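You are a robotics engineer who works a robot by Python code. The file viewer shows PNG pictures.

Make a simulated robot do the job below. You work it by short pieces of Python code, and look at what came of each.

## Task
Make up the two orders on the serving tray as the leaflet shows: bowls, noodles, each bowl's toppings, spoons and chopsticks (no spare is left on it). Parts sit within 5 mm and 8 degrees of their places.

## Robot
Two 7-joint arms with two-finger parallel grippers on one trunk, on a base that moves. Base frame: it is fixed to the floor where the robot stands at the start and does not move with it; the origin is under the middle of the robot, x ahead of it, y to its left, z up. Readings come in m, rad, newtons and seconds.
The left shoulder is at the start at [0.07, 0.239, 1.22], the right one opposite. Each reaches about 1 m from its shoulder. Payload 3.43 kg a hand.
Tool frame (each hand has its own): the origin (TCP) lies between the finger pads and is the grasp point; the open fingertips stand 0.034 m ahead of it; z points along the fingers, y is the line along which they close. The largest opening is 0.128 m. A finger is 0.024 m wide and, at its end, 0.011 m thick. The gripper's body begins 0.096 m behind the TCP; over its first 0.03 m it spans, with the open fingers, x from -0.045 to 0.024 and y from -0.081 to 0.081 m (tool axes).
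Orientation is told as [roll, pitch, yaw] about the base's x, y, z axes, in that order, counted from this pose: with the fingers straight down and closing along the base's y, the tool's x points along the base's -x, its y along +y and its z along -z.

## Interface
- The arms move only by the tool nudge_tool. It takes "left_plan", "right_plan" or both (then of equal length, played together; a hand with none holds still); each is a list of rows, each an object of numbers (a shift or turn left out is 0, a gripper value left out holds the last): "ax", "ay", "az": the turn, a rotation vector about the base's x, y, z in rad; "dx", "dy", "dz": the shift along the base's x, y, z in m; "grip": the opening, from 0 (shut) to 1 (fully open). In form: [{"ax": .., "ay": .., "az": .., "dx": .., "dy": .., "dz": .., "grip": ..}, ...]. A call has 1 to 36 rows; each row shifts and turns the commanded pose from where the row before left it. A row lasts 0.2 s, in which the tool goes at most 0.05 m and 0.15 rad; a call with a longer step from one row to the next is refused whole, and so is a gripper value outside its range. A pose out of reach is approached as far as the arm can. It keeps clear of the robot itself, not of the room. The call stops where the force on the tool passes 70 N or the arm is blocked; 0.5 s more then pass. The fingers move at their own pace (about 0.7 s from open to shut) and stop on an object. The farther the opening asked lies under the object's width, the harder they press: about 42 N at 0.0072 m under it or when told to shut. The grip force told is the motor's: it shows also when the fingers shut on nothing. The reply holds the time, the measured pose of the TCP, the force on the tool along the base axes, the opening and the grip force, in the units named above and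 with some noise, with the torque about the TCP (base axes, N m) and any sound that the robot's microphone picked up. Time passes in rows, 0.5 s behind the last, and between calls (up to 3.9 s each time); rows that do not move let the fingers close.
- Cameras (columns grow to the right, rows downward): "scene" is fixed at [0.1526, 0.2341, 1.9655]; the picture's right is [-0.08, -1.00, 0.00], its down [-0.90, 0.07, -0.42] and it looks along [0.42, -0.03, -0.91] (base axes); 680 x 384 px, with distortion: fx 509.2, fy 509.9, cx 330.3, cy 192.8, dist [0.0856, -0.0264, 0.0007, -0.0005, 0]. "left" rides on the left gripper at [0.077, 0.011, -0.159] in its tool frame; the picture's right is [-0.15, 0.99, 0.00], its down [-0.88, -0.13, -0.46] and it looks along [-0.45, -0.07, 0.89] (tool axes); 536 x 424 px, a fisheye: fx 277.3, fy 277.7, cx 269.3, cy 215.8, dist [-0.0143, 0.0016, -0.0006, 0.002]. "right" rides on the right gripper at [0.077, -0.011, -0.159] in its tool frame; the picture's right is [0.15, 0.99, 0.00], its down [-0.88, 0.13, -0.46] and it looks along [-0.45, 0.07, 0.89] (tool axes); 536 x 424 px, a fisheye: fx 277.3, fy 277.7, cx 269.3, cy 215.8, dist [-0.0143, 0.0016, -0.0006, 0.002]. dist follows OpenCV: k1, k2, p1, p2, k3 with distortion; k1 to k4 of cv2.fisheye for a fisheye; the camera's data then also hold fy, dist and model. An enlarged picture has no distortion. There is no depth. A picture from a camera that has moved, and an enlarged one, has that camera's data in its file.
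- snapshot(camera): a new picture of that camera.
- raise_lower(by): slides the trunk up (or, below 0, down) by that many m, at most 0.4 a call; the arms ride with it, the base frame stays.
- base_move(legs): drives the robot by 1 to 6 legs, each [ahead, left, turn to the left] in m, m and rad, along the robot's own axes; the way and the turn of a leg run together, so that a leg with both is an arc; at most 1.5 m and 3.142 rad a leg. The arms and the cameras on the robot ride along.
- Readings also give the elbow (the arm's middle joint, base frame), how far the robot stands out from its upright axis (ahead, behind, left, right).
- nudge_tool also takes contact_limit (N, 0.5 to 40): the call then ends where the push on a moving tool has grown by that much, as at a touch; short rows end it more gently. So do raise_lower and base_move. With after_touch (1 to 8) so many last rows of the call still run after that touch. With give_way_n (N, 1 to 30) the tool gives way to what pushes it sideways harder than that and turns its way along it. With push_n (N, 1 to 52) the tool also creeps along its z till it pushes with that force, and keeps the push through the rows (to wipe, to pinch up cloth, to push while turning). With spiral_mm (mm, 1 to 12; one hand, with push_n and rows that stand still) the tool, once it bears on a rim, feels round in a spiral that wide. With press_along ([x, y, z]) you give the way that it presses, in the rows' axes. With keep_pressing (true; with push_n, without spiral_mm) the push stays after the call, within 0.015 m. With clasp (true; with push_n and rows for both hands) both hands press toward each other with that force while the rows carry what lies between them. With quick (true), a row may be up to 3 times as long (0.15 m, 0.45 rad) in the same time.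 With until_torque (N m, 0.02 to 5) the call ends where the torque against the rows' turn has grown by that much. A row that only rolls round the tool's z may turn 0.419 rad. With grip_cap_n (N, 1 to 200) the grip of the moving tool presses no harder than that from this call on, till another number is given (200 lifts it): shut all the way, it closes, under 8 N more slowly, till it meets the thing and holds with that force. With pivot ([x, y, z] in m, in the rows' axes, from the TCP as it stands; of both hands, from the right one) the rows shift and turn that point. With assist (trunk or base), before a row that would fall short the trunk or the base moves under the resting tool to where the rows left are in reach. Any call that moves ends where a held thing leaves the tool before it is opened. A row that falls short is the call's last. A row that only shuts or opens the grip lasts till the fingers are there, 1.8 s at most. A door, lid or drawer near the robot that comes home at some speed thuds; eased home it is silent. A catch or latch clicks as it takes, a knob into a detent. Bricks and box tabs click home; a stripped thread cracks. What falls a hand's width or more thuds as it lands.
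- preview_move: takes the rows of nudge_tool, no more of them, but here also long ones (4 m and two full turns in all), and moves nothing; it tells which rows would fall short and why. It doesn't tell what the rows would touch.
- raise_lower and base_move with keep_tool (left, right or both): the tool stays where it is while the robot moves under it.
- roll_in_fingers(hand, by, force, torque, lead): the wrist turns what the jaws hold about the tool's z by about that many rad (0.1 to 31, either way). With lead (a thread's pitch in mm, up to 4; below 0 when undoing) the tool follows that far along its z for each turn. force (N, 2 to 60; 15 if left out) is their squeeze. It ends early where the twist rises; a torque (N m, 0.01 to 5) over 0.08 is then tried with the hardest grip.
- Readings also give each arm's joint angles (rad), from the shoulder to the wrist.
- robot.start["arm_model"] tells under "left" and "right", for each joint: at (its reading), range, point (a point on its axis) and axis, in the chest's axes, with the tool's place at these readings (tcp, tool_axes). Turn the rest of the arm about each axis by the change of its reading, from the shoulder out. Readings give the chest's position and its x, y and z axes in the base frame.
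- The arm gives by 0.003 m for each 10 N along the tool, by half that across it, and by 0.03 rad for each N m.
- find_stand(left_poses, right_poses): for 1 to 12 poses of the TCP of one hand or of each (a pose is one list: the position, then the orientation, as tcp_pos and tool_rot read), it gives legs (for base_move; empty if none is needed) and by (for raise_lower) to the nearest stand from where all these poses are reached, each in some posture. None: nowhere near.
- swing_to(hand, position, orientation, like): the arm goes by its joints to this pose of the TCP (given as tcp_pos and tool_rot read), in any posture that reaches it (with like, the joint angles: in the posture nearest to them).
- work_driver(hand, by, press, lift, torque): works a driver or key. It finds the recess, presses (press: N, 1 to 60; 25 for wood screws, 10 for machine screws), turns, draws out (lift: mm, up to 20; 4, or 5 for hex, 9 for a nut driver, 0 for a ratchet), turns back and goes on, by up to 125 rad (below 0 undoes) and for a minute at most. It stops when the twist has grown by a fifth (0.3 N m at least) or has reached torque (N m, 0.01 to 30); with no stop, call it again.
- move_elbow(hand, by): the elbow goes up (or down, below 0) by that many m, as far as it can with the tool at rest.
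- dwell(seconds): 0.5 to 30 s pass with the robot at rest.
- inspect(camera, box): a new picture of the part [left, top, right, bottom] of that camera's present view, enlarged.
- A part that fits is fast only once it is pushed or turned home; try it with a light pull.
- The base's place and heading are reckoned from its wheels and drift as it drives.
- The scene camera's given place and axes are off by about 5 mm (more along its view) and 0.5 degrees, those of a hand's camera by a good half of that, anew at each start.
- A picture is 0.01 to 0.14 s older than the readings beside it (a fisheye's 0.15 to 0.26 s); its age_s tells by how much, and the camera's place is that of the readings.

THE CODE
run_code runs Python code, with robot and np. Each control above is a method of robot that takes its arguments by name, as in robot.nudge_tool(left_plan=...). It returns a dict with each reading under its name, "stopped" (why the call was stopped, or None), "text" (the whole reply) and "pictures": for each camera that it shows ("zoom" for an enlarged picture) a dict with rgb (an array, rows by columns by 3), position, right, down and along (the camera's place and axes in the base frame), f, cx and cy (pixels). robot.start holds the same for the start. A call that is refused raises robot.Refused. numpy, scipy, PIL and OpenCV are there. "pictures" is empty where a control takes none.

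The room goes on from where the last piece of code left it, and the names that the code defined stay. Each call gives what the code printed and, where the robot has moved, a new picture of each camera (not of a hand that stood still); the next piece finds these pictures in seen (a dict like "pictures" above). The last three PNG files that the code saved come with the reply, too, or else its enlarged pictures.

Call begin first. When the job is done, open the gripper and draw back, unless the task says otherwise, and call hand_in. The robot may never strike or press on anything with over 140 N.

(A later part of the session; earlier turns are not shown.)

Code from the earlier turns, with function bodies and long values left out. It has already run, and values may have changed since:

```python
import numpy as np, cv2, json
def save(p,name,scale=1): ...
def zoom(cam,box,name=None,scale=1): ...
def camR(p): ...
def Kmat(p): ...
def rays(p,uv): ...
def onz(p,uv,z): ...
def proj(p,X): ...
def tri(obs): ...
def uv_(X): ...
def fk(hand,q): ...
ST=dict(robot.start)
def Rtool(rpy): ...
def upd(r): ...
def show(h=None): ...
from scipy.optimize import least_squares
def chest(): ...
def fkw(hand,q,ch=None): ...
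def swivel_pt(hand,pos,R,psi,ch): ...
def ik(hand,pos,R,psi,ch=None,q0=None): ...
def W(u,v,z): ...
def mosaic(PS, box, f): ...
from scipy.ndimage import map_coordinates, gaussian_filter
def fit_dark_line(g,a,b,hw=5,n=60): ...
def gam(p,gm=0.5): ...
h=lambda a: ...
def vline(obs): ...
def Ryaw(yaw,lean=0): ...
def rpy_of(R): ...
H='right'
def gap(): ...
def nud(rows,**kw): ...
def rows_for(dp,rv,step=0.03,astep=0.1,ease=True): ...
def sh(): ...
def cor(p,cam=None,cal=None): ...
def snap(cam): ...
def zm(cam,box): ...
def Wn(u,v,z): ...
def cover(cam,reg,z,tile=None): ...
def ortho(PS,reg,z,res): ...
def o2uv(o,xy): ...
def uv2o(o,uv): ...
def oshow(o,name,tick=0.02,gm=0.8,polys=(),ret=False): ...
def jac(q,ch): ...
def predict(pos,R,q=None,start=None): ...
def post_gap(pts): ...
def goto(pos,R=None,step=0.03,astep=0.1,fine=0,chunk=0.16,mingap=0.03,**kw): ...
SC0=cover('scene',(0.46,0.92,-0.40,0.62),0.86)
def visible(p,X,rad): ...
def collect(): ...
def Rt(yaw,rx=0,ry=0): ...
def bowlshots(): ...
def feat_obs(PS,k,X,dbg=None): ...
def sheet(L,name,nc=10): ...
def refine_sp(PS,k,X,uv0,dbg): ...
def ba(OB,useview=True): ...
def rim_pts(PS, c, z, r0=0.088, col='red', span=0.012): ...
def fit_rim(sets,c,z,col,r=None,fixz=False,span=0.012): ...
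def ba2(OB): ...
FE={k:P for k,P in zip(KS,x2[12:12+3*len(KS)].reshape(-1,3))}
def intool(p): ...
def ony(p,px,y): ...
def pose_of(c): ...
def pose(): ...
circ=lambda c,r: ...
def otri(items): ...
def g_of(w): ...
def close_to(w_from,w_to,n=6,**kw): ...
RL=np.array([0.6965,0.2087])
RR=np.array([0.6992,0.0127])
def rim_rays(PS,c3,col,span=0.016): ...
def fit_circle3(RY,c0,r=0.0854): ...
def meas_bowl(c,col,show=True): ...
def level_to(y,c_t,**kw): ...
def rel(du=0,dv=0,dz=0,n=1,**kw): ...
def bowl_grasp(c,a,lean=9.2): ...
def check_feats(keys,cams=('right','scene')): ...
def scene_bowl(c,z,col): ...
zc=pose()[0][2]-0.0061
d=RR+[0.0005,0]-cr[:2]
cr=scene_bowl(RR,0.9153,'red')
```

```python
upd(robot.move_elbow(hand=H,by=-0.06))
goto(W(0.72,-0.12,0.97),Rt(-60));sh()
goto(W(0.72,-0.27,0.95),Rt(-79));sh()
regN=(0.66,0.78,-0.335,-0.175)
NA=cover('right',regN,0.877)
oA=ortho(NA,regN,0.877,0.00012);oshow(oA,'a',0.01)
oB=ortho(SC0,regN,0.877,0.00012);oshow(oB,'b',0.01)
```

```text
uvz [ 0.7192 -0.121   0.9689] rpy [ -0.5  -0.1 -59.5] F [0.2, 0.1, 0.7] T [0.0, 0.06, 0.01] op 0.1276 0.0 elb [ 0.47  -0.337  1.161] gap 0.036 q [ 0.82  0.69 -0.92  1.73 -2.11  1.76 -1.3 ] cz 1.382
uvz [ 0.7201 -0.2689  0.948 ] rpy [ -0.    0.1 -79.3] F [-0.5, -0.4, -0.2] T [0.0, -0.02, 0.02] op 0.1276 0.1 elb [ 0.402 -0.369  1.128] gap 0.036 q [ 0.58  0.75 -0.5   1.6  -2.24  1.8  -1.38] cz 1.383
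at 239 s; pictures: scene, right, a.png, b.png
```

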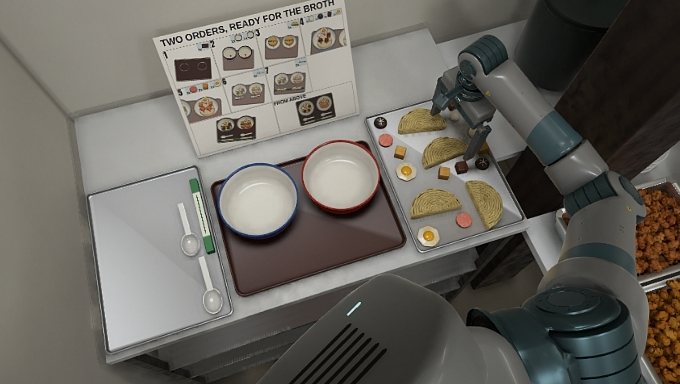

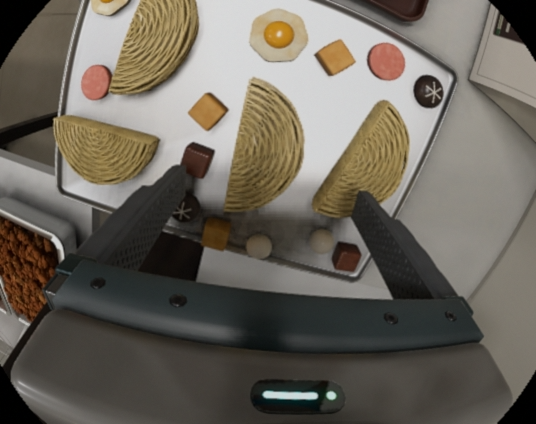

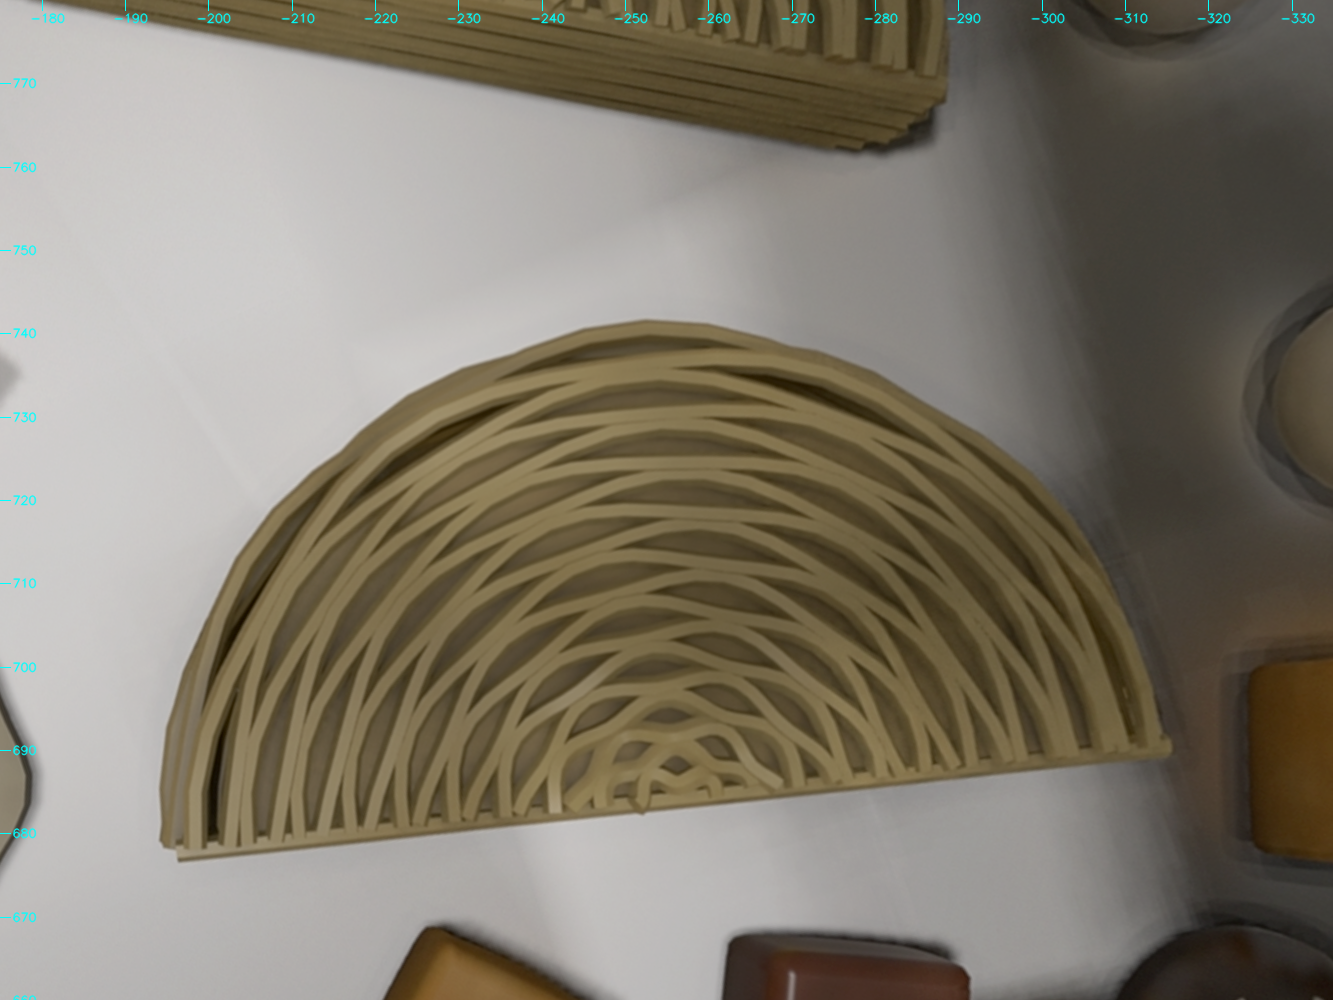

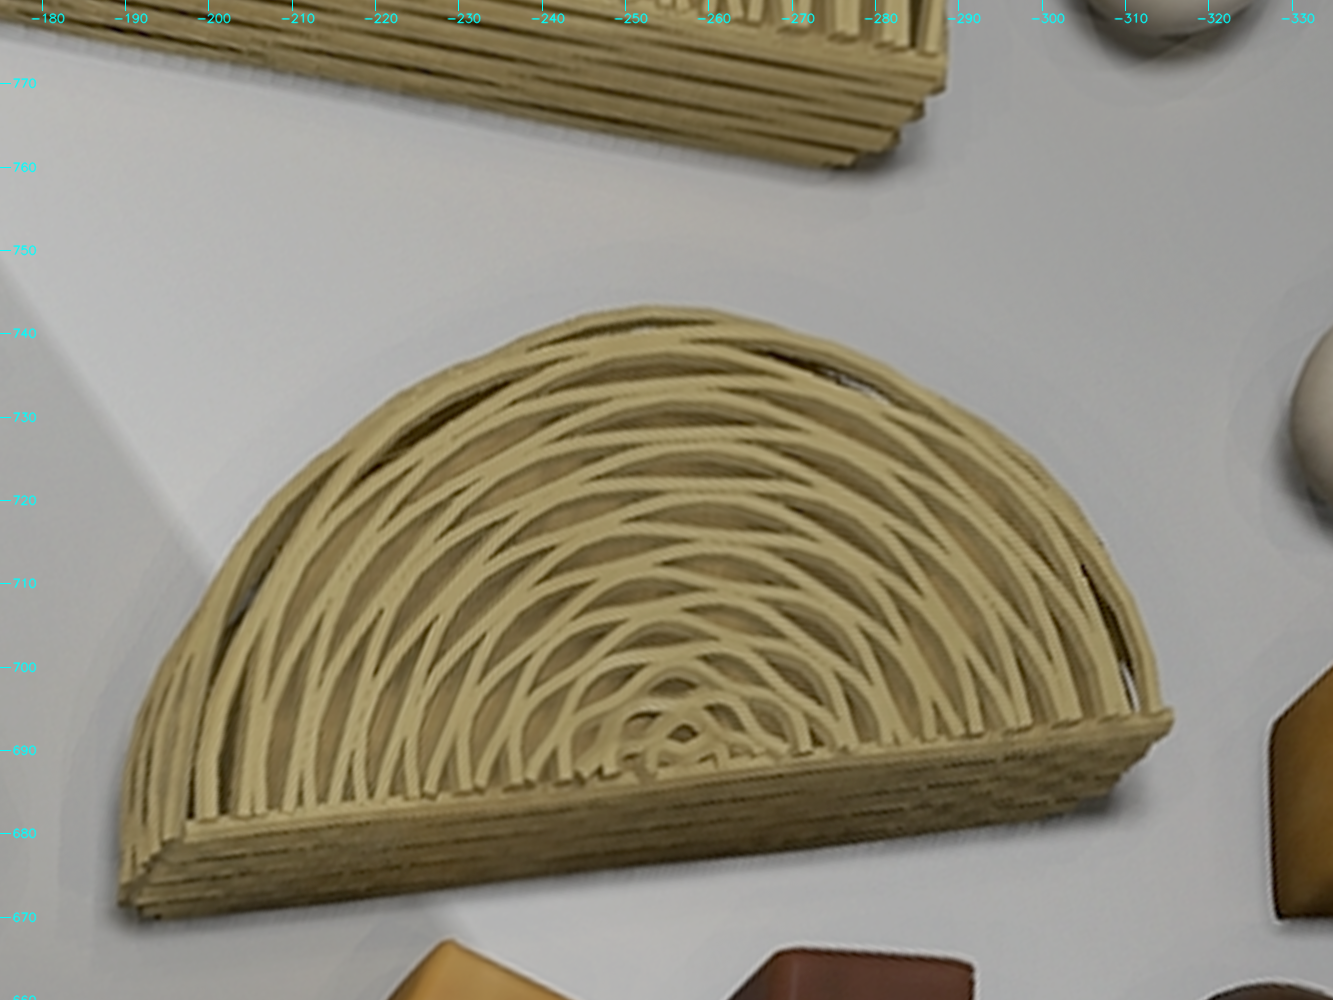

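```python
def rot2(th): t=np.radians(th);return np.array([[np.cos(t),-np.sin(t)],[np.sin(t),np.cos(t)]])
def place2(shape,P): return np.asarray(shape)@rot2(P[2]).T+np.array(P[:2])
def lortho(PS,P,box,z,res):
    # image in the object's frame (a: up, b: left)
    a0,a1,b0,b1=box;Hh=int(round((a1-a0)/res));Wd=int(round((b1-b0)/res))
    gx,gy=np.meshgrid(np.arange(Wd),np.arange(Hh));uv=place2(np.c_[a1-gy.ravel()*res,b1-gx.ravel()*res],P);X=Wn(uv[:,0],uv[:,1],z)
    acc=np.zeros((Hh,Wd,3));wt=np.zeros((Hh,Wd))
    for p in PS:
        q=proj(cor(p),X).reshape(Hh,Wd,2).astype(np.float32);h_,w=p['rgb'].shape[:2]
        m=np.clip(np.minimum(np.minimum(q[...,0]-1,w-2-q[...,0]),np.minimum(q[...,1]-1,h_-2-q[...,1])),0,30)
        if m.max()==0: continue
        acc+=cv2.remap(p['rgb'],q[...,0],q[...,1],cv2.INTER_LINEAR)*m[...,None];wt+=m
    return (acc/np.maximum(wt,1e-6)[...,None]).astype(np.float32)
def hp(im,s1=1.0,s2=6):
    g=np.log(im.mean(2)+8);d=gaussian_filter(g,s1)-gaussian_filter(g,s2);return (d/np.sqrt(gaussian_filter(d*d,s2*1.5)+4e-4)).astype(np.float32)
ZN=0.8805
e=uv_(onz(cor(NA[0]),proj(cor(NA[0]),Wn(*o2uv(oA,[(178,860),(1171,754)]).T,0.877)),0.8795))[:,:2]
mid=e.mean(0);d=e[0]-e[1];thN=np.degrees(np.arctan2(d[1],d[0]))-90;print(mid,thN,np.linalg.norm(d))
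NBOX=(0.001,0.055,-0.056,0.056);RES=0.0003
NT=hp(lortho(NA,(*mid,thN),NBOX,ZN,RES))
gy,gx=np.mgrid[:NT.shape[0],:NT.shape[1]];NMASK=(np.hypot(NBOX[1]-gy*RES+0.002,NBOX[3]-gx*RES)<0.056).astype(np.float32)
a_=np.linspace(-1,1,40)*np.arccos(0.002/0.0592);NSH=np.c_[0.0592*np.cos(a_)-0.002,0.0592*np.sin(a_)]
def tfit(PS,P,T,Mk,box,z,res=RES,rng=0.008,arng=6,astep=1.5,f=hp):
    P=np.array(P,float)
    for rg,angs in ((rng,np.arange(-arng,arng+.01,astep)),(0.0015,np.arange(-1,1.01,0.25)*astep)):
        n=int(round(rg/res));bb=(box[0]-n*res,box[1]+n*res,box[2]-n*res,box[3]+n*res);best=None
        im0=f(lortho(PS,P,(bb[0]-40*res,bb[1]+40*res,bb[2]-40*res,bb[3]+40*res),z,res));c0=((bb[3])/res+40,(bb[1])/res+40)
        for a in angs:
            Mx=cv2.getRotationMatrix2D(c0,-a,1);im=cv2.warpAffine(im0,Mx,im0.shape[1::-1],flags=cv2.INTER_LINEAR)[40:-40,40:-40]
            s=cv2.matchTemplate(im,T*(Mk if T.ndim==2 else Mk[...,None]),cv2.TM_CCORR)/np.sum(T*T*(Mk if T.ndim==2 else Mk[...,None]));y,x_=np.unravel_index(s.argmax(),s.shape)
            if best is None or s[y,x_]>best[0]: best=(s[y,x_],a,x_,y)
        sc,a,x_,y=best;P=np.r_[P[:2]+rot2(P[2]+a)@np.array([(n-y)*res,(n-x_)*res]),P[2]+a]
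    return P,round(float(sc),2)
def nfit(PS,P,z=ZN,**kw): return tfit(PS,P,NT,NMASK,NBOX,z,**kw)
NP={'N1':(0.785,-0.229,-10),'N2':(*mid,thN),'N3':(0.565,-0.18,-3),'N4':(0.556,-0.275,-90)}
for k in NP:
    P,sc=nfit(SC0,NP[k],rng=0.012);print(k,P,sc);NP[k]=P
print(nfit(NA,(mid[0]+0.003,mid[1]-0.002,thN+3)))
for z in (0.878,0.880,0.882,0.884): print(z,nfit(SC0,NP['N2'],z=z))
oshow(ortho(SC0,(0.47,0.88,-0.38,-0.09),ZN,0.0004),'a',polys=[place2(NSH,P) for P in NP.values()])
```

```text
[ 0.6833 -0.2553] 6.0917049203417974 0.11853761938381785
N1 [  0.781   -0.2292 -10.    ] 0.89
N2 [ 0.6854 -0.2557  6.0917] 0.93
N3 [ 0.5627 -0.1775 -3.    ] 0.93
N4 [  0.5536  -0.2726 -90.    ] 0.25
(array([ 0.6833, -0.2552,  6.0917]), 0.99)
0.878 (array([ 0.6867, -0.2567,  6.0917]), 0.92)
0.88 (array([ 0.6858, -0.2559,  6.0917]), 0.93)
0.882 (array([ 0.6848, -0.2551,  6.0917]), 0.93)
0.884 (array([ 0.6838, -0.2543,  6.0917]), 0.93)
at 239 s; pictures: a.png
```

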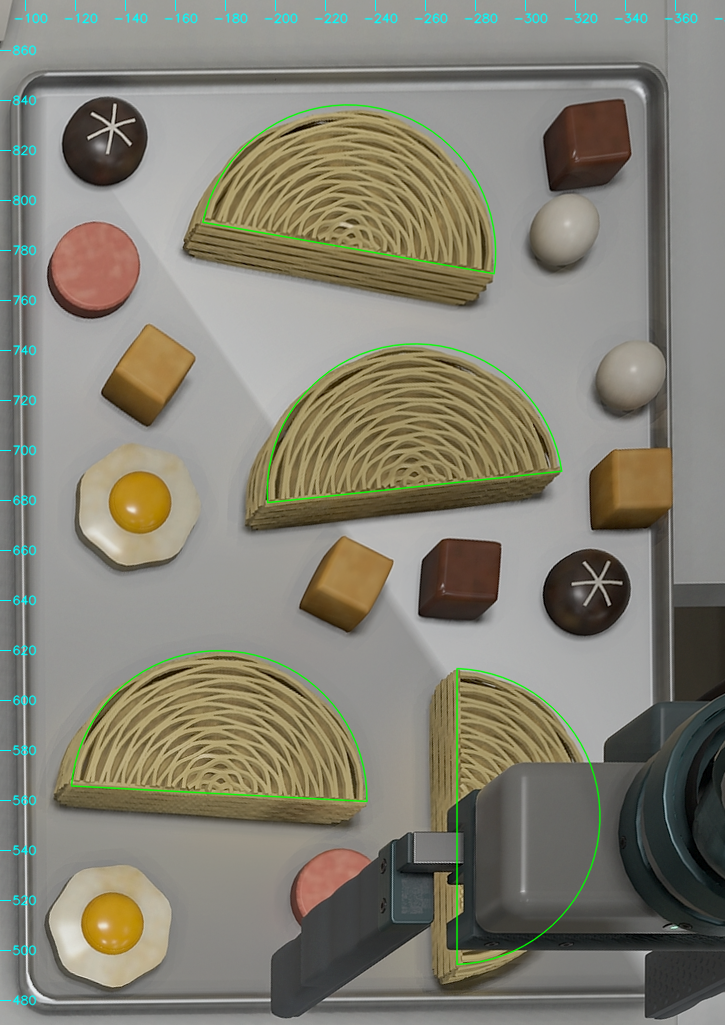

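```python
check_feats(['y1','oc1','oc2','ham1','ham2','oc3'],('right',))
goto(W(0.68,-0.2,0.97),Rt(-90));sh()
check_feats(['y1','oc1','oc2','ham1','y2'],('right',))
print(nfit(cover('right',regN,0.88),NP['N2']))
goto(W(0.68,-0.17,0.97),Rt(0));sh()
check_feats(['y1','oc1','oc2','ham1','oc3'],('right',))
print(nfit(cover('right',regN,0.88),NP['N2']))
```

```text
y1  right [-0.2 -1. ]
oc1  right [-0.4 -0.9]
oc2  right [-0.5 -0.3]
ham1  right [-0.7 -1.3]
ham2  right [-0.7  0.3]
oc3  right [0.6 0.3]
uvz [ 0.6813 -0.1993  0.9713] rpy [  0.2  -0.3 -89.9] F [0.4, -0.4, 0.1] T [-0.02, 0.02, -0.02] op 0.1276 0.0 elb [ 0.406 -0.389  1.16 ] gap 0.029 q [ 0.67  0.84 -0.75  1.84 -2.1   1.76 -0.87] cz 1.383
y1  right [-0.1  0.8]
oc1  right [-0.   0.9]
oc2  right [-0.1  0.7]
ham1  right [-0.3  0.7]
y2  right [0.4 1.1]
(array([ 0.6841, -0.2546,  6.0917]), 0.94)
uvz [ 0.6795 -0.1695  0.9702] rpy [ 0.1  0.3 -0.1] F [0.1, 0.8, -0.1] T [0.01, 0.03, 0.0] op 0.1276 0.0 elb [ 0.42  -0.383  1.164] gap 0.026 q [ 0.72  0.82 -0.84  1.85 -2.08  1.75 -2.37] cz 1.381
y1  right [-0.   1.7]
oc1  right [0.2 2.2]
oc2  right [1.3 1. ]
ham1  right [0.1 3. ]
oc3  right [2.4 1.8]
(array([ 0.6861, -0.2535,  6.0917]), 0.58)
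at 249 s; pictures: scene, right, 643_zoom.png, 644_zoom.png, 645_zoom.png
```

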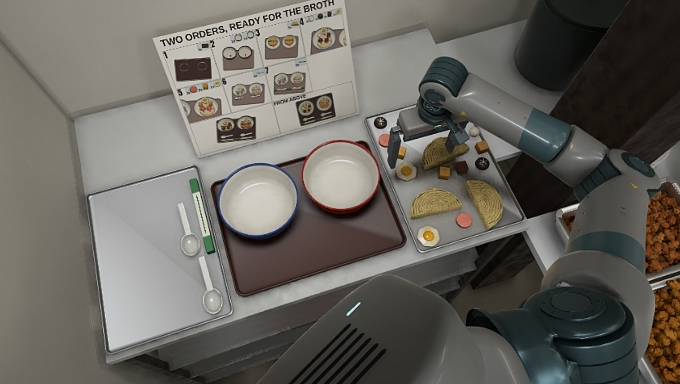

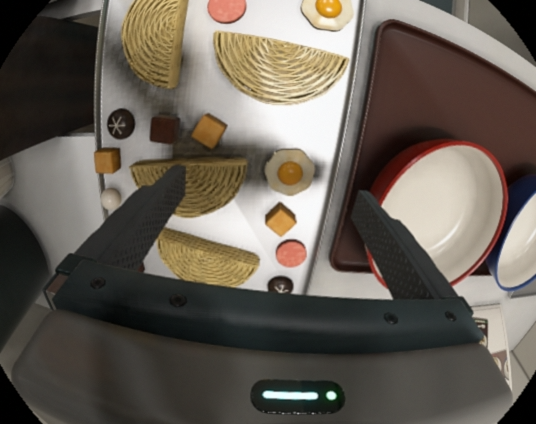

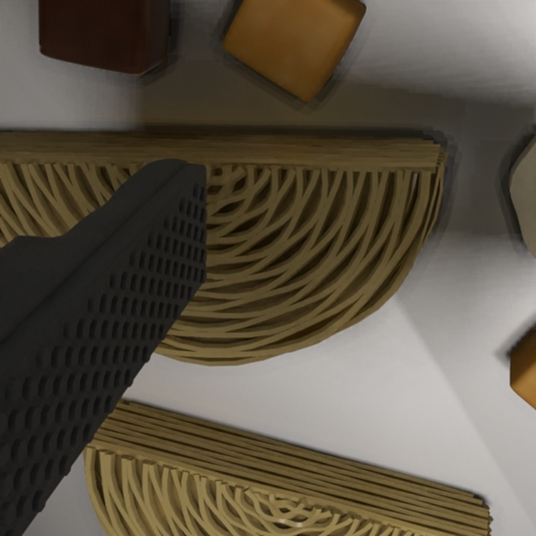

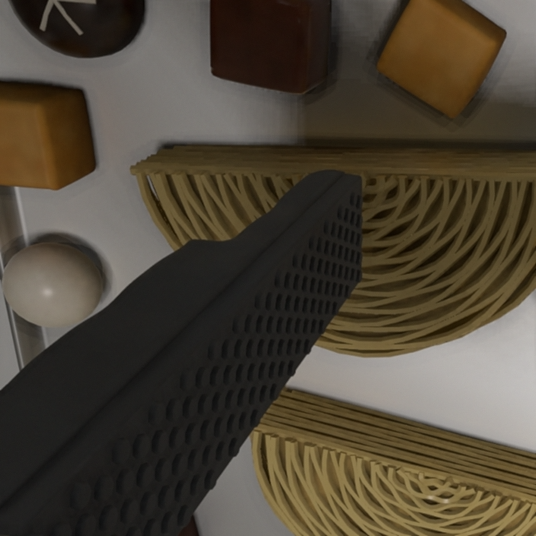

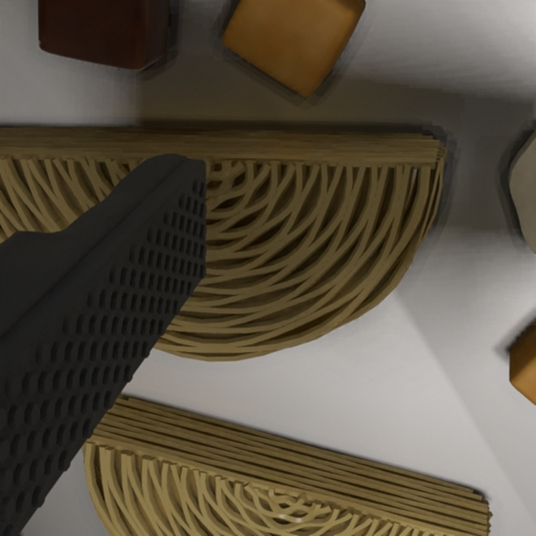

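```python
def settle(t=0.6): upd(robot.dwell(seconds=t))
settle();sh()
check_feats(['y1','oc1','oc2','ham1','oc3'],('right',))
goto(W(0.72,-0.265,0.945),Rt(-84));settle();sh()
check_feats(['y1','oc1','oc2','ham1'],('right',))
NA=cover('right',regN,0.88);print(nfit(NA,NP['N2']))
oshow(ortho(NA,regN,ZN,0.00016),'a',polys=[place2(NSH,NP['N2'])])
```

```text
uvz [ 0.6795 -0.1692  0.9702] rpy [ 0.1  0.3 -0.1] F [0.5, -0.1, 0.5] T [0.01, 0.01, 0.02] op 0.1276 0.1 elb [ 0.42  -0.383  1.164] gap 0.026 q [ 0.72  0.82 -0.84  1.85 -2.08  1.75 -2.37] cz 1.381
y1  right [-0.2  1.3]
oc1  right [-0.   1.3]
oc2  right [0.1 1.2]
ham1  right [0.2 1.5]
oc3  right [-0.3  1.5]
uvz [ 0.7188 -0.2659  0.9439] rpy [ -0.4  -0.1 -83.8] F [0.8, 0.1, 0.1] T [0.01, -0.02, 0.01] op 0.1276 0.1 elb [ 0.406 -0.374  1.14 ] gap 0.032 q [ 0.6   0.77 -0.56  1.6  -2.21  1.77 -1.27] cz 1.384
y1  right [-0.1  0.2]
oc1  right [-0.1  0.5]
oc2  right [-0.2  0.5]
ham1  right [-0.4  0.3]
(array([ 0.6838, -0.2546,  6.0917]), 0.96)
at 255 s; pictures: scene, right, a.png
```

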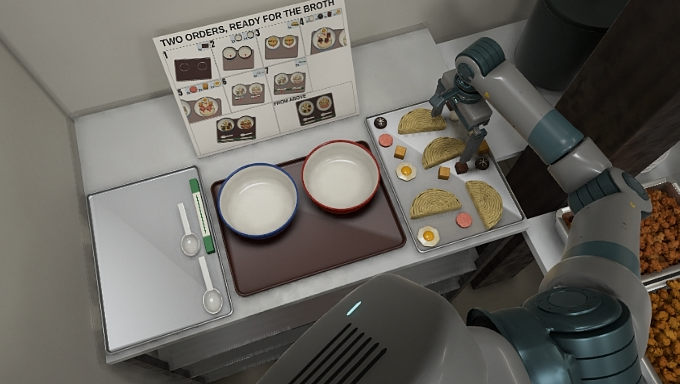

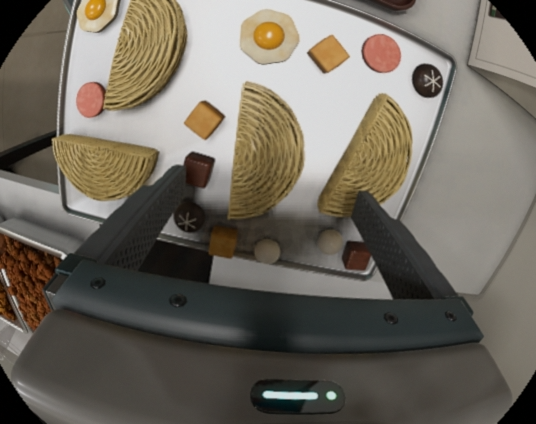

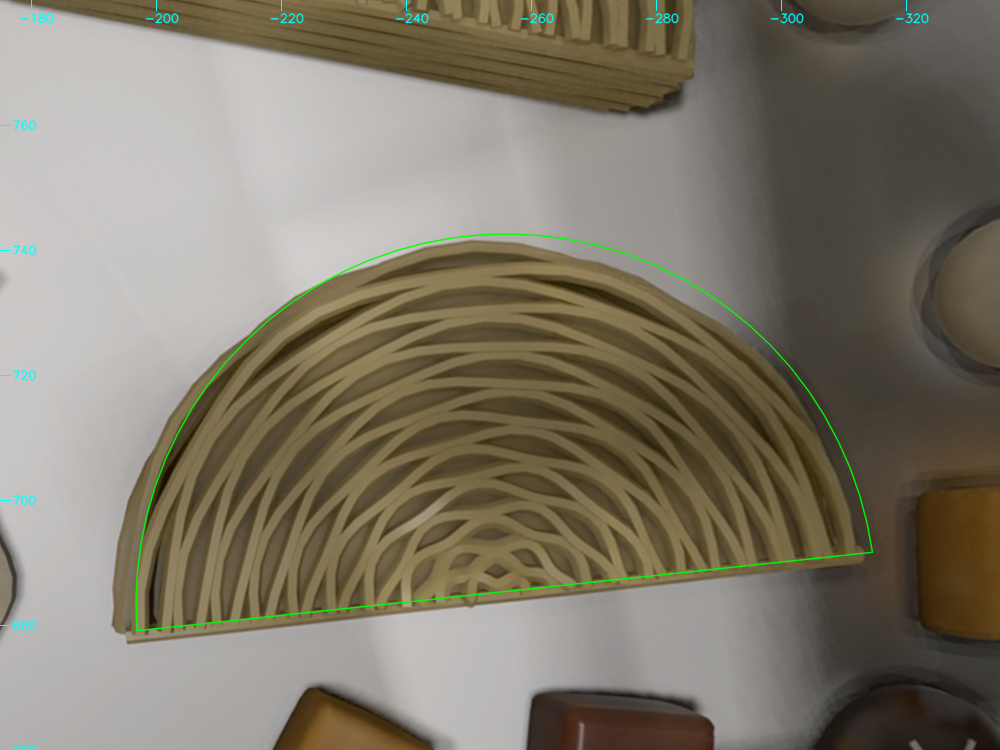

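```python
_cover=cover;_SET={'t':None}
def still():
    if _SET['t']!=ST['time']: settle(0.5);_SET['t']=ST['time']
def cover(cam,reg,z,tile=None):
    still();return _cover(cam,reg,z,tile)
ZN=0.8825
P,_=nfit(NA,NP['N2'],z=0.8805)
# rebuild template at the better height, flat face as origin
oT=ortho(NA,regN,0.8805,0.00016);e=o2uv(oT,[(127,642),(864,563)]);mid=e.mean(0);d=e[0]-e[1];thN=np.degrees(np.arctan2(d[1],d[0]))-90;print(P,mid,thN)
NT=hp(lortho(NA,(*mid,thN),NBOX,ZN,RES))
def nfit(PS,P,z=None,**kw): return tfit(PS,P,NT,NMASK,NBOX,z or ZN,**kw)
print(nfit(SC0,NP['N2']))
NP['N2']=np.r_[mid,thN]
def ngrasp(P,flip=False):
    c=place2([(0.0282,0)],P)[0];return c,P[2]-90-(180 if flip else 0)
c,psi=ngrasp(NP['N2'])
nud([dict(grip=g_of(0.067))])
goto(W(*c,0.928),Rt(psi),fine=2);sh()
NA=cover('right',regN,0.88);print(nfit(NA,NP['N2']))
ok=goto(W(*c,0.902),Rt(psi),step=0.004,contact_limit=2.5);sh()
if ok:
    nud([dict(grip=g_of(w)) for w in (0.063,0.06,0.057,0.054,0.05,0.045)]+[{},{}],grip_cap_n=10);sh()
save(gam(zm('right',[170,70,380,280]),0.7),'a.png',2)
```

```text
[ 0.6838 -0.2546  6.0917] [ 0.6836 -0.2543] 6.118248537275164
(array([ 0.6845, -0.2552,  6.0917]), 0.92)
uvz [ 0.7127 -0.2523  0.9268] rpy [ -0.1  -0.1 -84.3] F [-0.1, -0.5, 0.4] T [0.0, 0.02, -0.02] op 0.0675 0.1 elb [ 0.397 -0.369  1.13 ] gap 0.040 q [ 0.57  0.76 -0.57  1.61 -2.23  1.74 -1.23] cz 1.384
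(array([ 0.6833, -0.254 ,  6.1182]), 0.96)
uvz [ 0.7125 -0.251   0.902 ] rpy [  0.2  -0.2 -83.8] F [0.1, 0.6, 0.2] T [0.01, 0.01, 0.0] op 0.0675 0.1 elb [ 0.39  -0.364  1.119] gap 0.044 q [ 0.55  0.75 -0.59  1.58 -2.25  1.69 -1.25] cz 1.384
uvz [ 0.7128 -0.2516  0.903 ] rpy [  0.1  -0.2 -83.7] F [-1.3, 1.1, 0.3] T [0.01, -0.04, 0.03] op 0.0577 11.6 elb [ 0.391 -0.371  1.119] gap 0.043 q [ 0.55  0.75 -0.59  1.58 -2.25  1.69 -1.25] cz 1.384
at 263 s; pictures: scene, right, a.png
```

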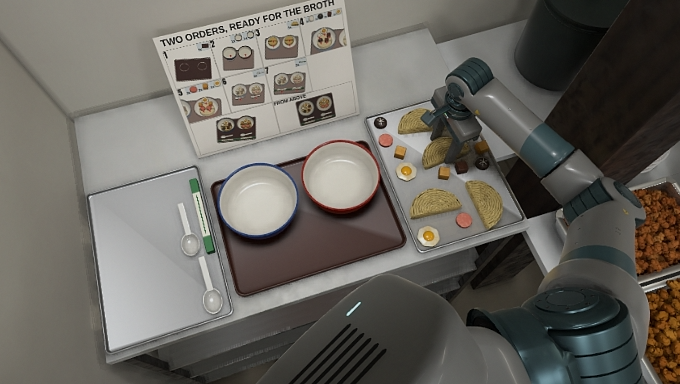

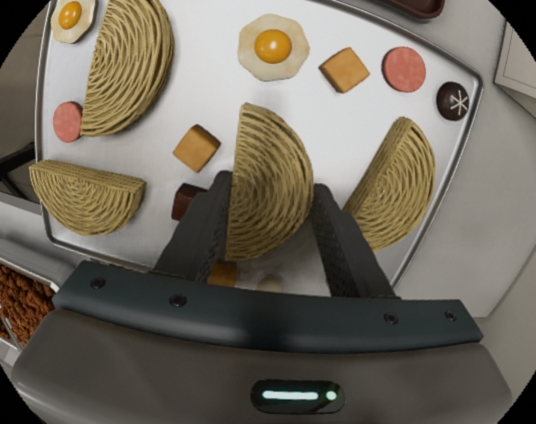

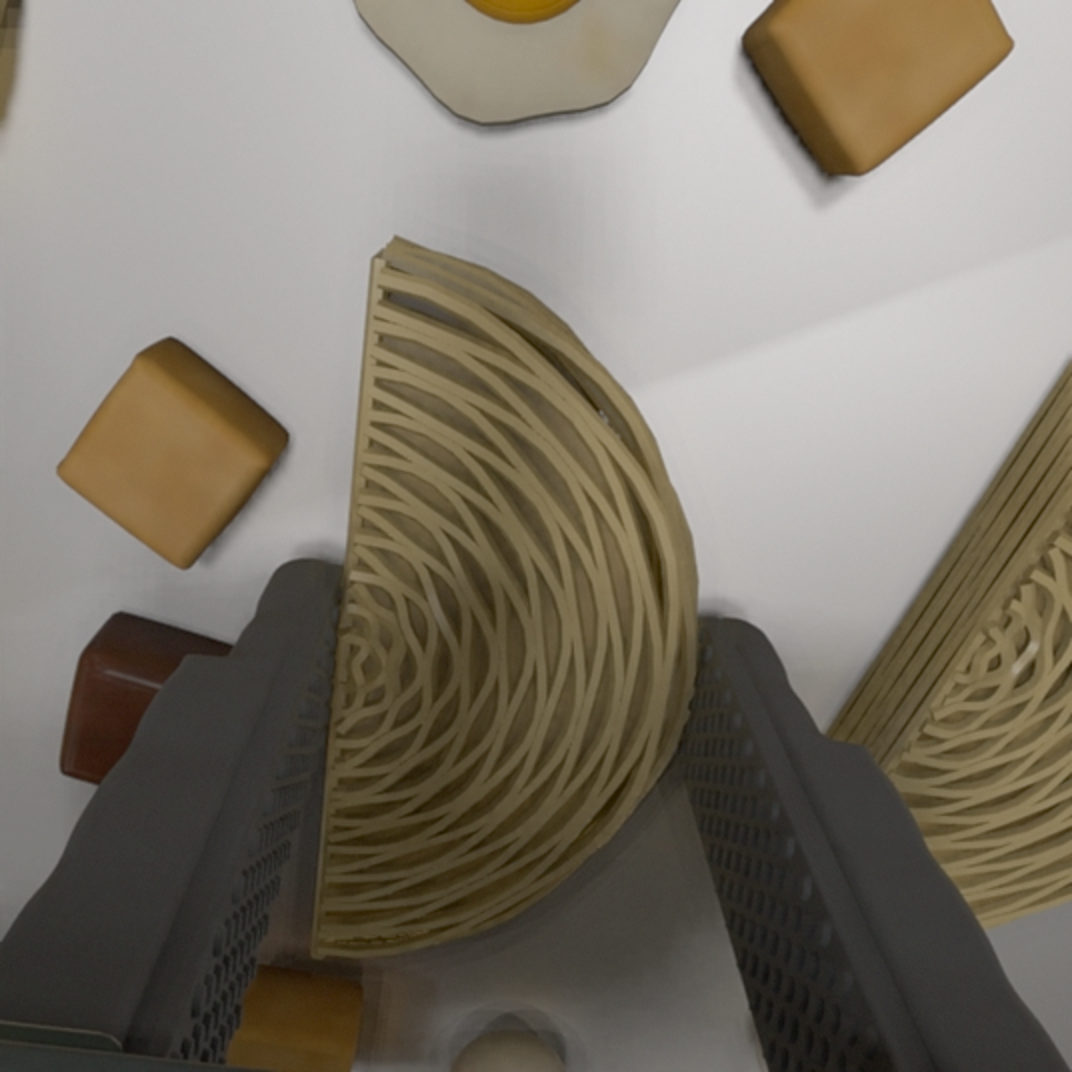

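```python
TA=0.72
CB=np.array([0.6962,0.2084]);CR=np.array([0.6995,0.0127])
def slot(C,a,b,th=0): return np.r_[place2([(a,b)],(*C,TA))[0],TA+th]
def yaw_now():
    R=pose()[1];y=uv_(R[:,1]);return np.degrees(np.arctan2(y[1],y[0]))-90
def wrap(a): return (a+180)%360-180
def shift_obj(P,T,z,**kw):
    # move the held thing from pose P to pose T; TCP to height z, tool upright
    p,R=pose();c=uv_(p)[:2];dth=wrap(T[2]-P[2]);c2=np.array(T[:2])+rot2(dth)@(c-np.array(P[:2]))
    return goto(W(*c2,z),Rt(yaw_now()+dth),**kw)
def lift(z,step=0.012):
    p,R=pose();nud(rows_for(np.array([0,0,0.004]),np.zeros(3),0.002)+rows_for(np.array([0,0,z-p[2]-0.004]),np.zeros(3),step))
zg=pose()[0][2];lift(0.995);sh()
T=slot(CB,0.002,0)
shift_obj(NP['N2'],T,0.995,step=0.025);sh()
p,R=pose();goto(np.r_[p[:2],0.945],step=0.012);still();sh()
def nmeas(T,ztop,show=True,cams=('right','scene')):
    c=place2([(0.028,0)],T)[0];reg=(c[0]-.045,c[0]+.045,c[1]-.075,c[1]+.075);out=[];ims=[]
    for cam in cams:
        PS=cover(cam,reg,ztop);P,sc=nfit(PS,T,z=ztop);print(cam,'off mm',((P[:2]-T[:2])*1000).round(1),'deg',round(wrap(P[2]-T[2]),1),'score',sc);out.append((P,sc))
        ims.append(oshow(ortho(PS,reg,ztop,0.0002),'',polys=[place2(NSH,T)],ret=True))
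    if show: save(np.hstack(ims),'a.png')
    return out
m=nmeas(T,ZN+pose()[0][2]-zg)
```

```text
uvz [ 0.7107 -0.2527  0.9941] rpy [  0.1  -0.2 -83.8] F [0.0, 0.0, -1.1] T [0.02, -0.01, 0.01] op 0.0577 12.1 elb [ 0.412 -0.398  1.178] gap 0.012 q [ 0.72  0.87 -0.7   1.71 -2.07  1.78 -1.13] cz 1.383
uvz [0.725  0.2122 0.9957] rpy [  0.2  -0.2 -89.3] F [0.4, 0.2, -0.6] T [0.0, -0.03, -0.01] op 0.0577 11.2 elb [ 0.59  -0.099  1.196] gap 0.275 q [ 1.1   0.09 -1.29  1.44 -2.07  1.72 -0.34] cz 1.382
uvz [0.7251 0.2098 0.9431] rpy [  0.1  -0.2 -89.4] F [0.2, -0.7, -0.6] T [-0.01, 0.03, -0.02] op 0.0577 11.7 elb [ 0.578 -0.095  1.174] gap 0.276 q [ 1.05  0.09 -1.33  1.39 -2.12  1.64 -0.38] cz 1.382
right off mm [-1.8  1.5] deg 0.0 score 0.93
scene off mm [-0.9  1.2] deg 0.0 score 0.47
at 276 s; pictures: scene, right, a.png
```

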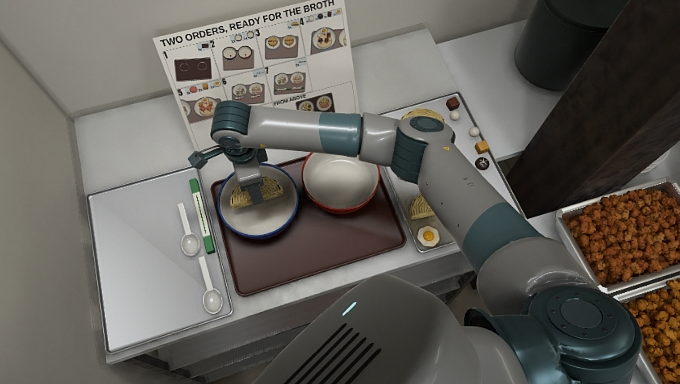

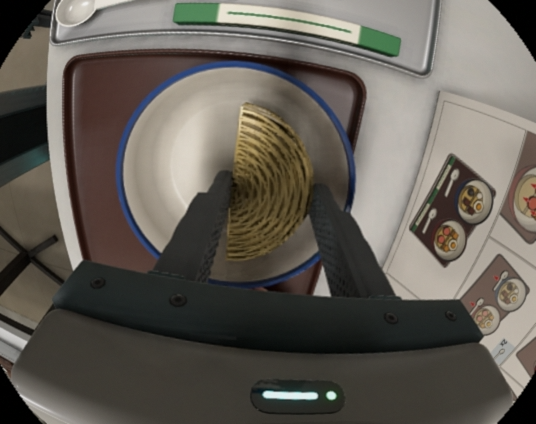

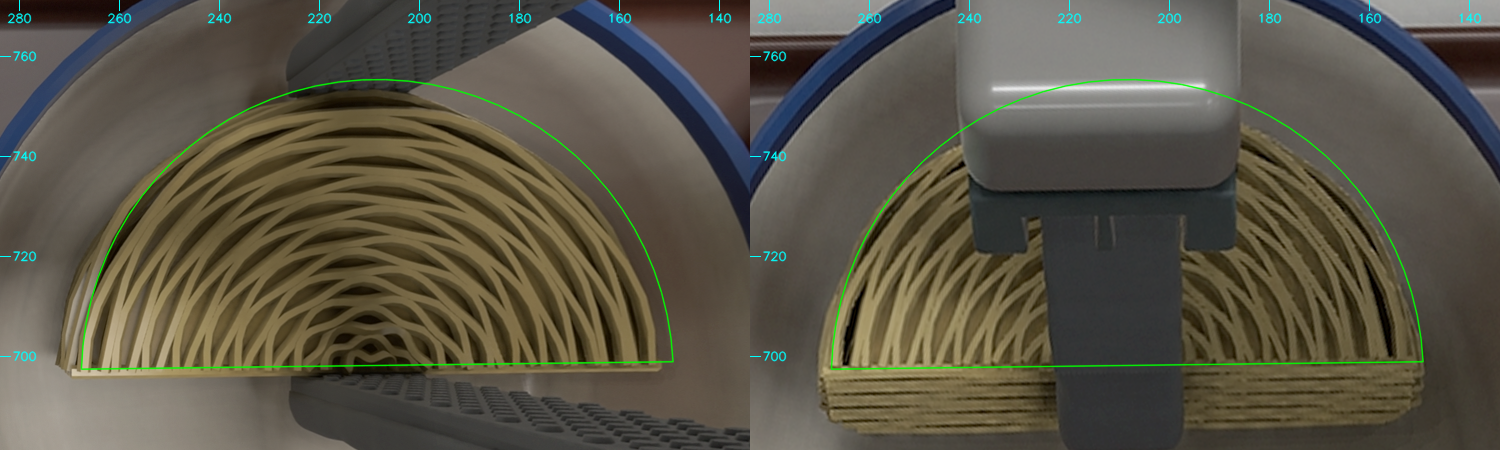

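```python
rel(0.0013,-0.0013,-0.024,5);still();sh()
m=nmeas(T,ZN+pose()[0][2]-zg,False)
d=T[:2]-(m[0][0][:2]+m[1][0][:2])/2
if np.linalg.norm(d)>0.0006: rel(d[0],d[1],0)
r=rel(0,0,-0.016,16,contact_limit=1.5);still();sh()
zp=pose()[0][2];print('bowl floor',0.8548+zp-zg)
m=nmeas(T,ZN+zp-zg)
```

```text
uvz [0.7263 0.2088 0.9194] rpy [  0.2  -0.2 -89.3] F [-1.2, -0.6, -1.6] T [0.02, -0.04, -0.01] op 0.0577 11.5 elb [ 0.57  -0.093  1.167] gap 0.277 q [ 1.03  0.09 -1.35  1.35 -2.14  1.6  -0.4 ] cz 1.382
right off mm [-0.6  0.3] deg 0.0 score 0.94
scene off mm [-0.6  0.3] deg 0.0 score 0.5
STOPPED: stopped in row 11 (right hand): the force on the tool changed by as much as was asked; the commanded pose now lies on the row's line, as far along as the tool got
uvz [0.7274 0.2079 0.9115] rpy [  0.2  -0.1 -89.2] F [-0.1, -0.4, -0.2] T [0.01, -0.04, -0.01] op 0.0577 11.0 elb [ 0.57  -0.093  1.162] gap 0.279 q [ 1.02  0.09 -1.36  1.33 -2.14  1.58 -0.41] cz 1.382
bowl floor 0.8632949694358305
right off mm [ 0.3 -0.6] deg 0.0 score 0.93
scene off mm [ 1.2 -0.6] deg 0.0 score 0.49
at 282 s; pictures: scene, right, a.png
```

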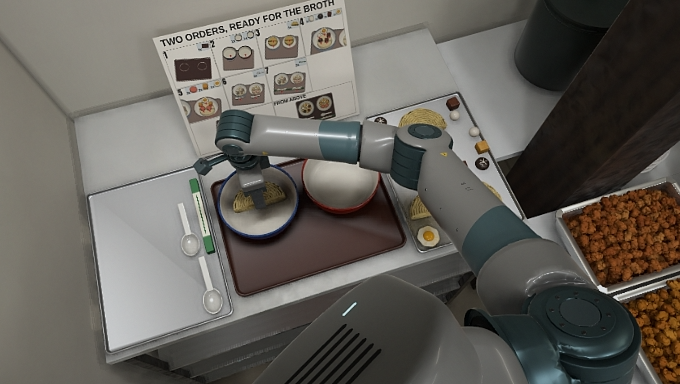

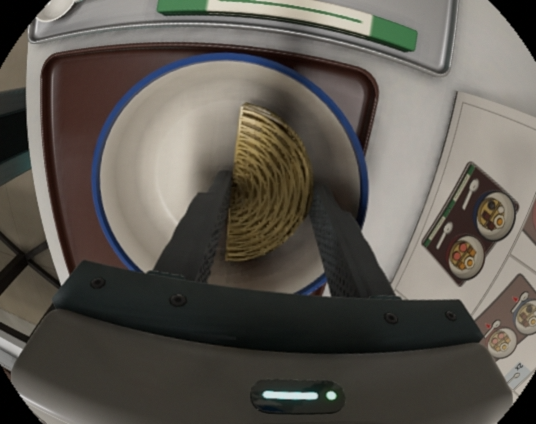

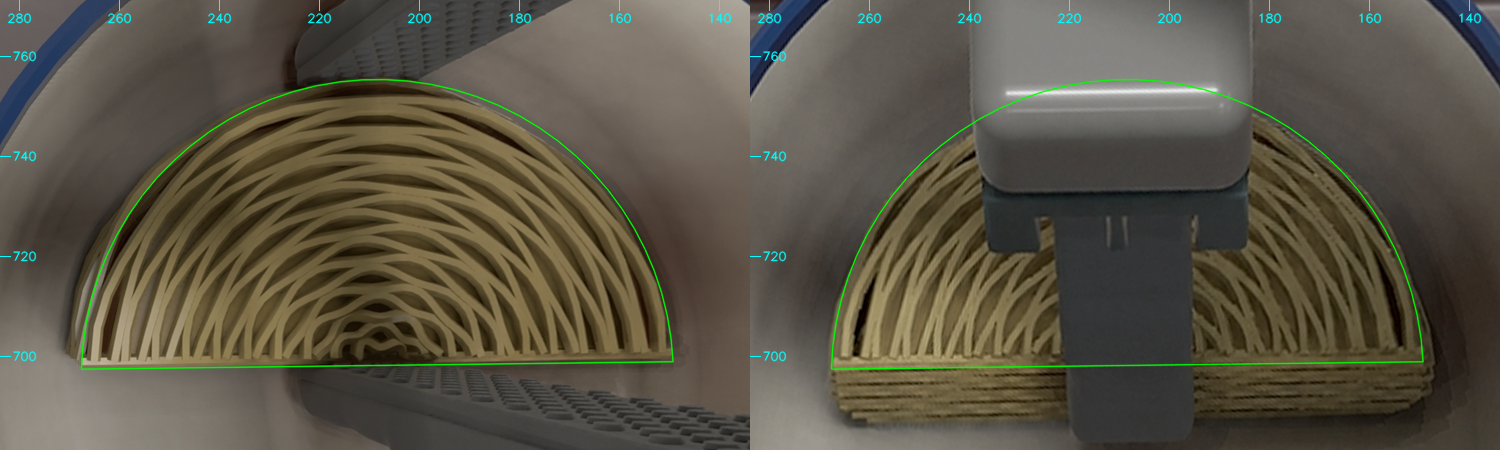

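```python
def release(w_add=0.005,n=4):
    w0=ST[H+'_opening'];nud([dict(grip=g_of(w)) for w in np.linspace(w0-0.0005,w0+w_add,n+1)]+[{},{}])
release(0.0045);sh()
p,R=pose();goto(np.r_[p[:2],0.935],step=0.005);goto(np.r_[p[:2],0.985],step=0.02);sh()
ZBF=0.8633;ZNB=ZN+ZBF-0.8548
m=nmeas(T,ZNB,False,('right',))
nud([dict(grip=g_of(0.067))])
c,psi=ngrasp(NP['N1'])
goto(W(0.74,-0.08,0.985),Rt(psi));upd(robot.move_elbow(hand=H,by=-0.08));sh()
goto(W(0.78,-0.15,0.97),Rt(psi));
goto(W(*c,0.935),Rt(psi));sh()
m=nmeas(NP['N1'],ZN,True,('right',))
cb=scene_bowl(RL,0.9153,'blue');m2=nmeas(T,ZNB,False,('scene',))
```

```text
uvz [0.7275 0.207  0.9114] rpy [  0.2  -0.1 -89.3] F [-0.1, 0.1, 0.0] T [-0.03, 0.01, 0.01] op 0.0644 0.1 elb [ 0.569 -0.09   1.165] gap 0.279 q [ 1.02  0.09 -1.36  1.33 -2.14  1.57 -0.41] cz 1.382
uvz [0.7263 0.2063 0.9855] rpy [ -0.1  -0.2 -89.4] F [0.2, 0.0, -0.2] T [0.04, -0.01, -0.03] op 0.0644 0.0 elb [ 0.586 -0.102  1.197] gap 0.270 q [ 1.11  0.11 -1.32  1.44 -2.06  1.69 -0.35] cz 1.382
right off mm [ 2.1 -1.5] deg 0.0 score 0.95
uvz [ 0.7405 -0.0819  0.9844] rpy [   0.     0.2 -100.1] F [0.4, 0.5, -0.3] T [0.02, -0.02, -0.03] op 0.0669 0.0 elb [ 0.473 -0.255  1.099] gap 0.116 q [ 0.7   0.45 -0.6   1.69 -2.36  2.01 -0.74] cz 1.384
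uvz [ 0.8103 -0.2331  0.935 ] rpy [  -0.1    0.1 -100. ] F [-0.2, 0.1, -0.5] T [0.0, 0.01, -0.06] op 0.0669 0.1 elb [ 0.484 -0.324  1.167] gap 0.044 q [ 0.86  0.65 -0.8   1.26 -2.18  1.64 -1.03] cz 1.383
right off mm [-1.9  1.5] deg 0.0 score 0.96
blue scene [698.4 208.6  85.9] 126
scene off mm [ 1.5 -0.3] deg 0.0 score 0.87
at 304 s; pictures: scene, right, a.png
```

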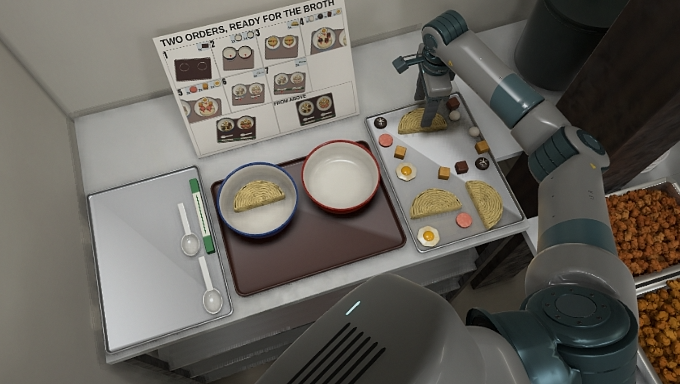

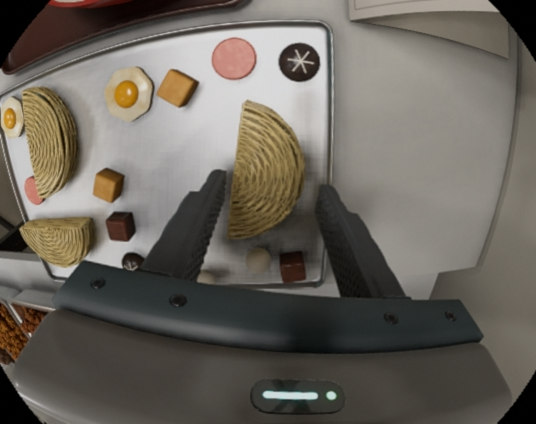

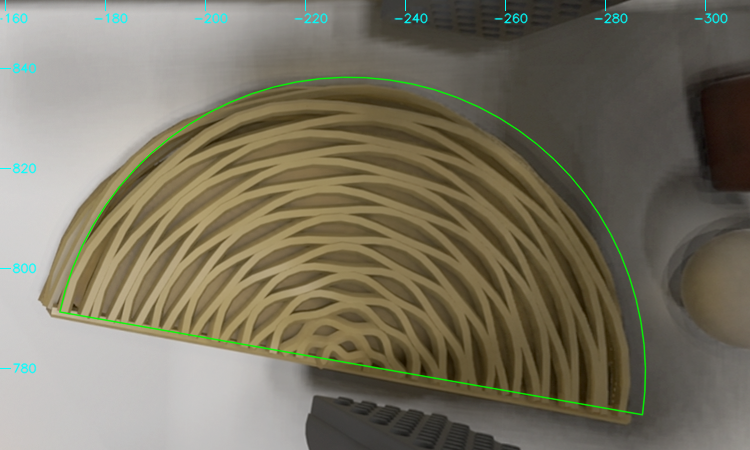

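```python
def ngrab(P,zt,flip=False):
    c,psi=ngrasp(P,flip);psi=yaw_now()+wrap(psi-yaw_now())
    goto(W(*c,0.925),Rt(psi),step=0.01,fine=1)
    ok=goto(W(*c,zt),Rt(psi),step=0.004,contact_limit=2.5)
    if not ok: sh();raise RuntimeError('touch')
    nud([dict(grip=g_of(w)) for w in (0.063,0.06,0.057,0.054,0.05,0.045)]+[{},{}],grip_cap_n=10);still();sh()
    if not 0.055<ST[H+'_opening']<0.060: raise RuntimeError('width')
    return pose()[0][2]
def up(z,step=0.012):
    p,R=pose();nud(rows_for(np.array([0,0,0.005]),np.zeros(3),0.002));goto(np.r_[p[:2],z],R,step=step)
NP['N1']=m[0][0]
zg=ngrab(NP['N1'],0.9065);pg=uv_(pose()[0]);yg=yaw_now()
def held(P,pg,yg):
    p=uv_(pose()[0]);d=wrap(yaw_now()-yg);return np.r_[p[:2]+rot2(d)@(np.array(P[:2])-pg[:2]),P[2]+d]
up(0.96);sh()
goto(W(0.77,-0.17,0.995),step=0.02);sh()
T=slot(CR,0.002,0)
shift_obj(held(NP['N1'],pg,yg),T,0.995,step=0.025);sh()
shift_obj(held(NP['N1'],pg,yg),T,0.945,step=0.012)
shift_obj(held(NP['N1'],pg,yg),T,0.923,step=0.006);still();sh()
m=nmeas(T,ZN+pose()[0][2]-zg)
```

```text
uvz [ 0.8061 -0.2325  0.9065] rpy [   0.1    0.1 -100.1] F [-0.7, -0.4, -1.5] T [-0.03, 0.03, 0.02] op 0.0572 9.9 elb [ 0.479 -0.326  1.156] gap 0.048 q [ 0.83  0.64 -0.81  1.23 -2.19  1.59 -1.04] cz 1.383
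uvz [ 0.8045 -0.2316  0.961 ] rpy [   0.2   -0.1 -100.1] F [0.1, 0.4, -0.6] T [-0.02, 0.0, -0.01] op 0.0572 9.4 elb [ 0.478 -0.263  1.107] gap 0.108 q [ 0.71  0.45 -0.29  1.32 -2.58  1.92 -1.24] cz 1.383
uvz [ 0.7699 -0.1718  0.9951] rpy [   0.2   -0.  -100.1] F [0.3, -0.9, -1.2] T [0.03, 0.0, -0.01] op 0.0572 10.0 elb [ 0.472 -0.296  1.122] gap 0.075 q [ 0.74  0.55 -0.54  1.57 -2.32  1.96 -0.91] cz 1.381
uvz [0.7312 0.0151 0.995 ] rpy [  0.2  -0.1 -89.5] F [-0.3, -0.5, -0.9] T [-0.02, -0.03, 0.0] op 0.0572 9.5 elb [ 0.54  -0.261  1.183] gap 0.109 q [ 1.01  0.49 -1.14  1.71 -2.05  1.76 -0.52] cz 1.381
uvz [0.7297 0.014  0.924 ] rpy [  0.1  -0.  -89. ] F [0.8, 0.0, -0.8] T [0.02, 0.04, -0.02] op 0.0572 9.4 elb [ 0.524 -0.256  1.157] gap 0.114 q [ 0.93  0.48 -1.2   1.62 -2.13  1.63 -0.58] cz 1.381
right off mm [-0.6  1.2] deg 0.0 score 0.95
scene off mm [-2.1  1.5] deg 0.0 score 0.55
at 323 s; pictures: scene, right, a.png
```

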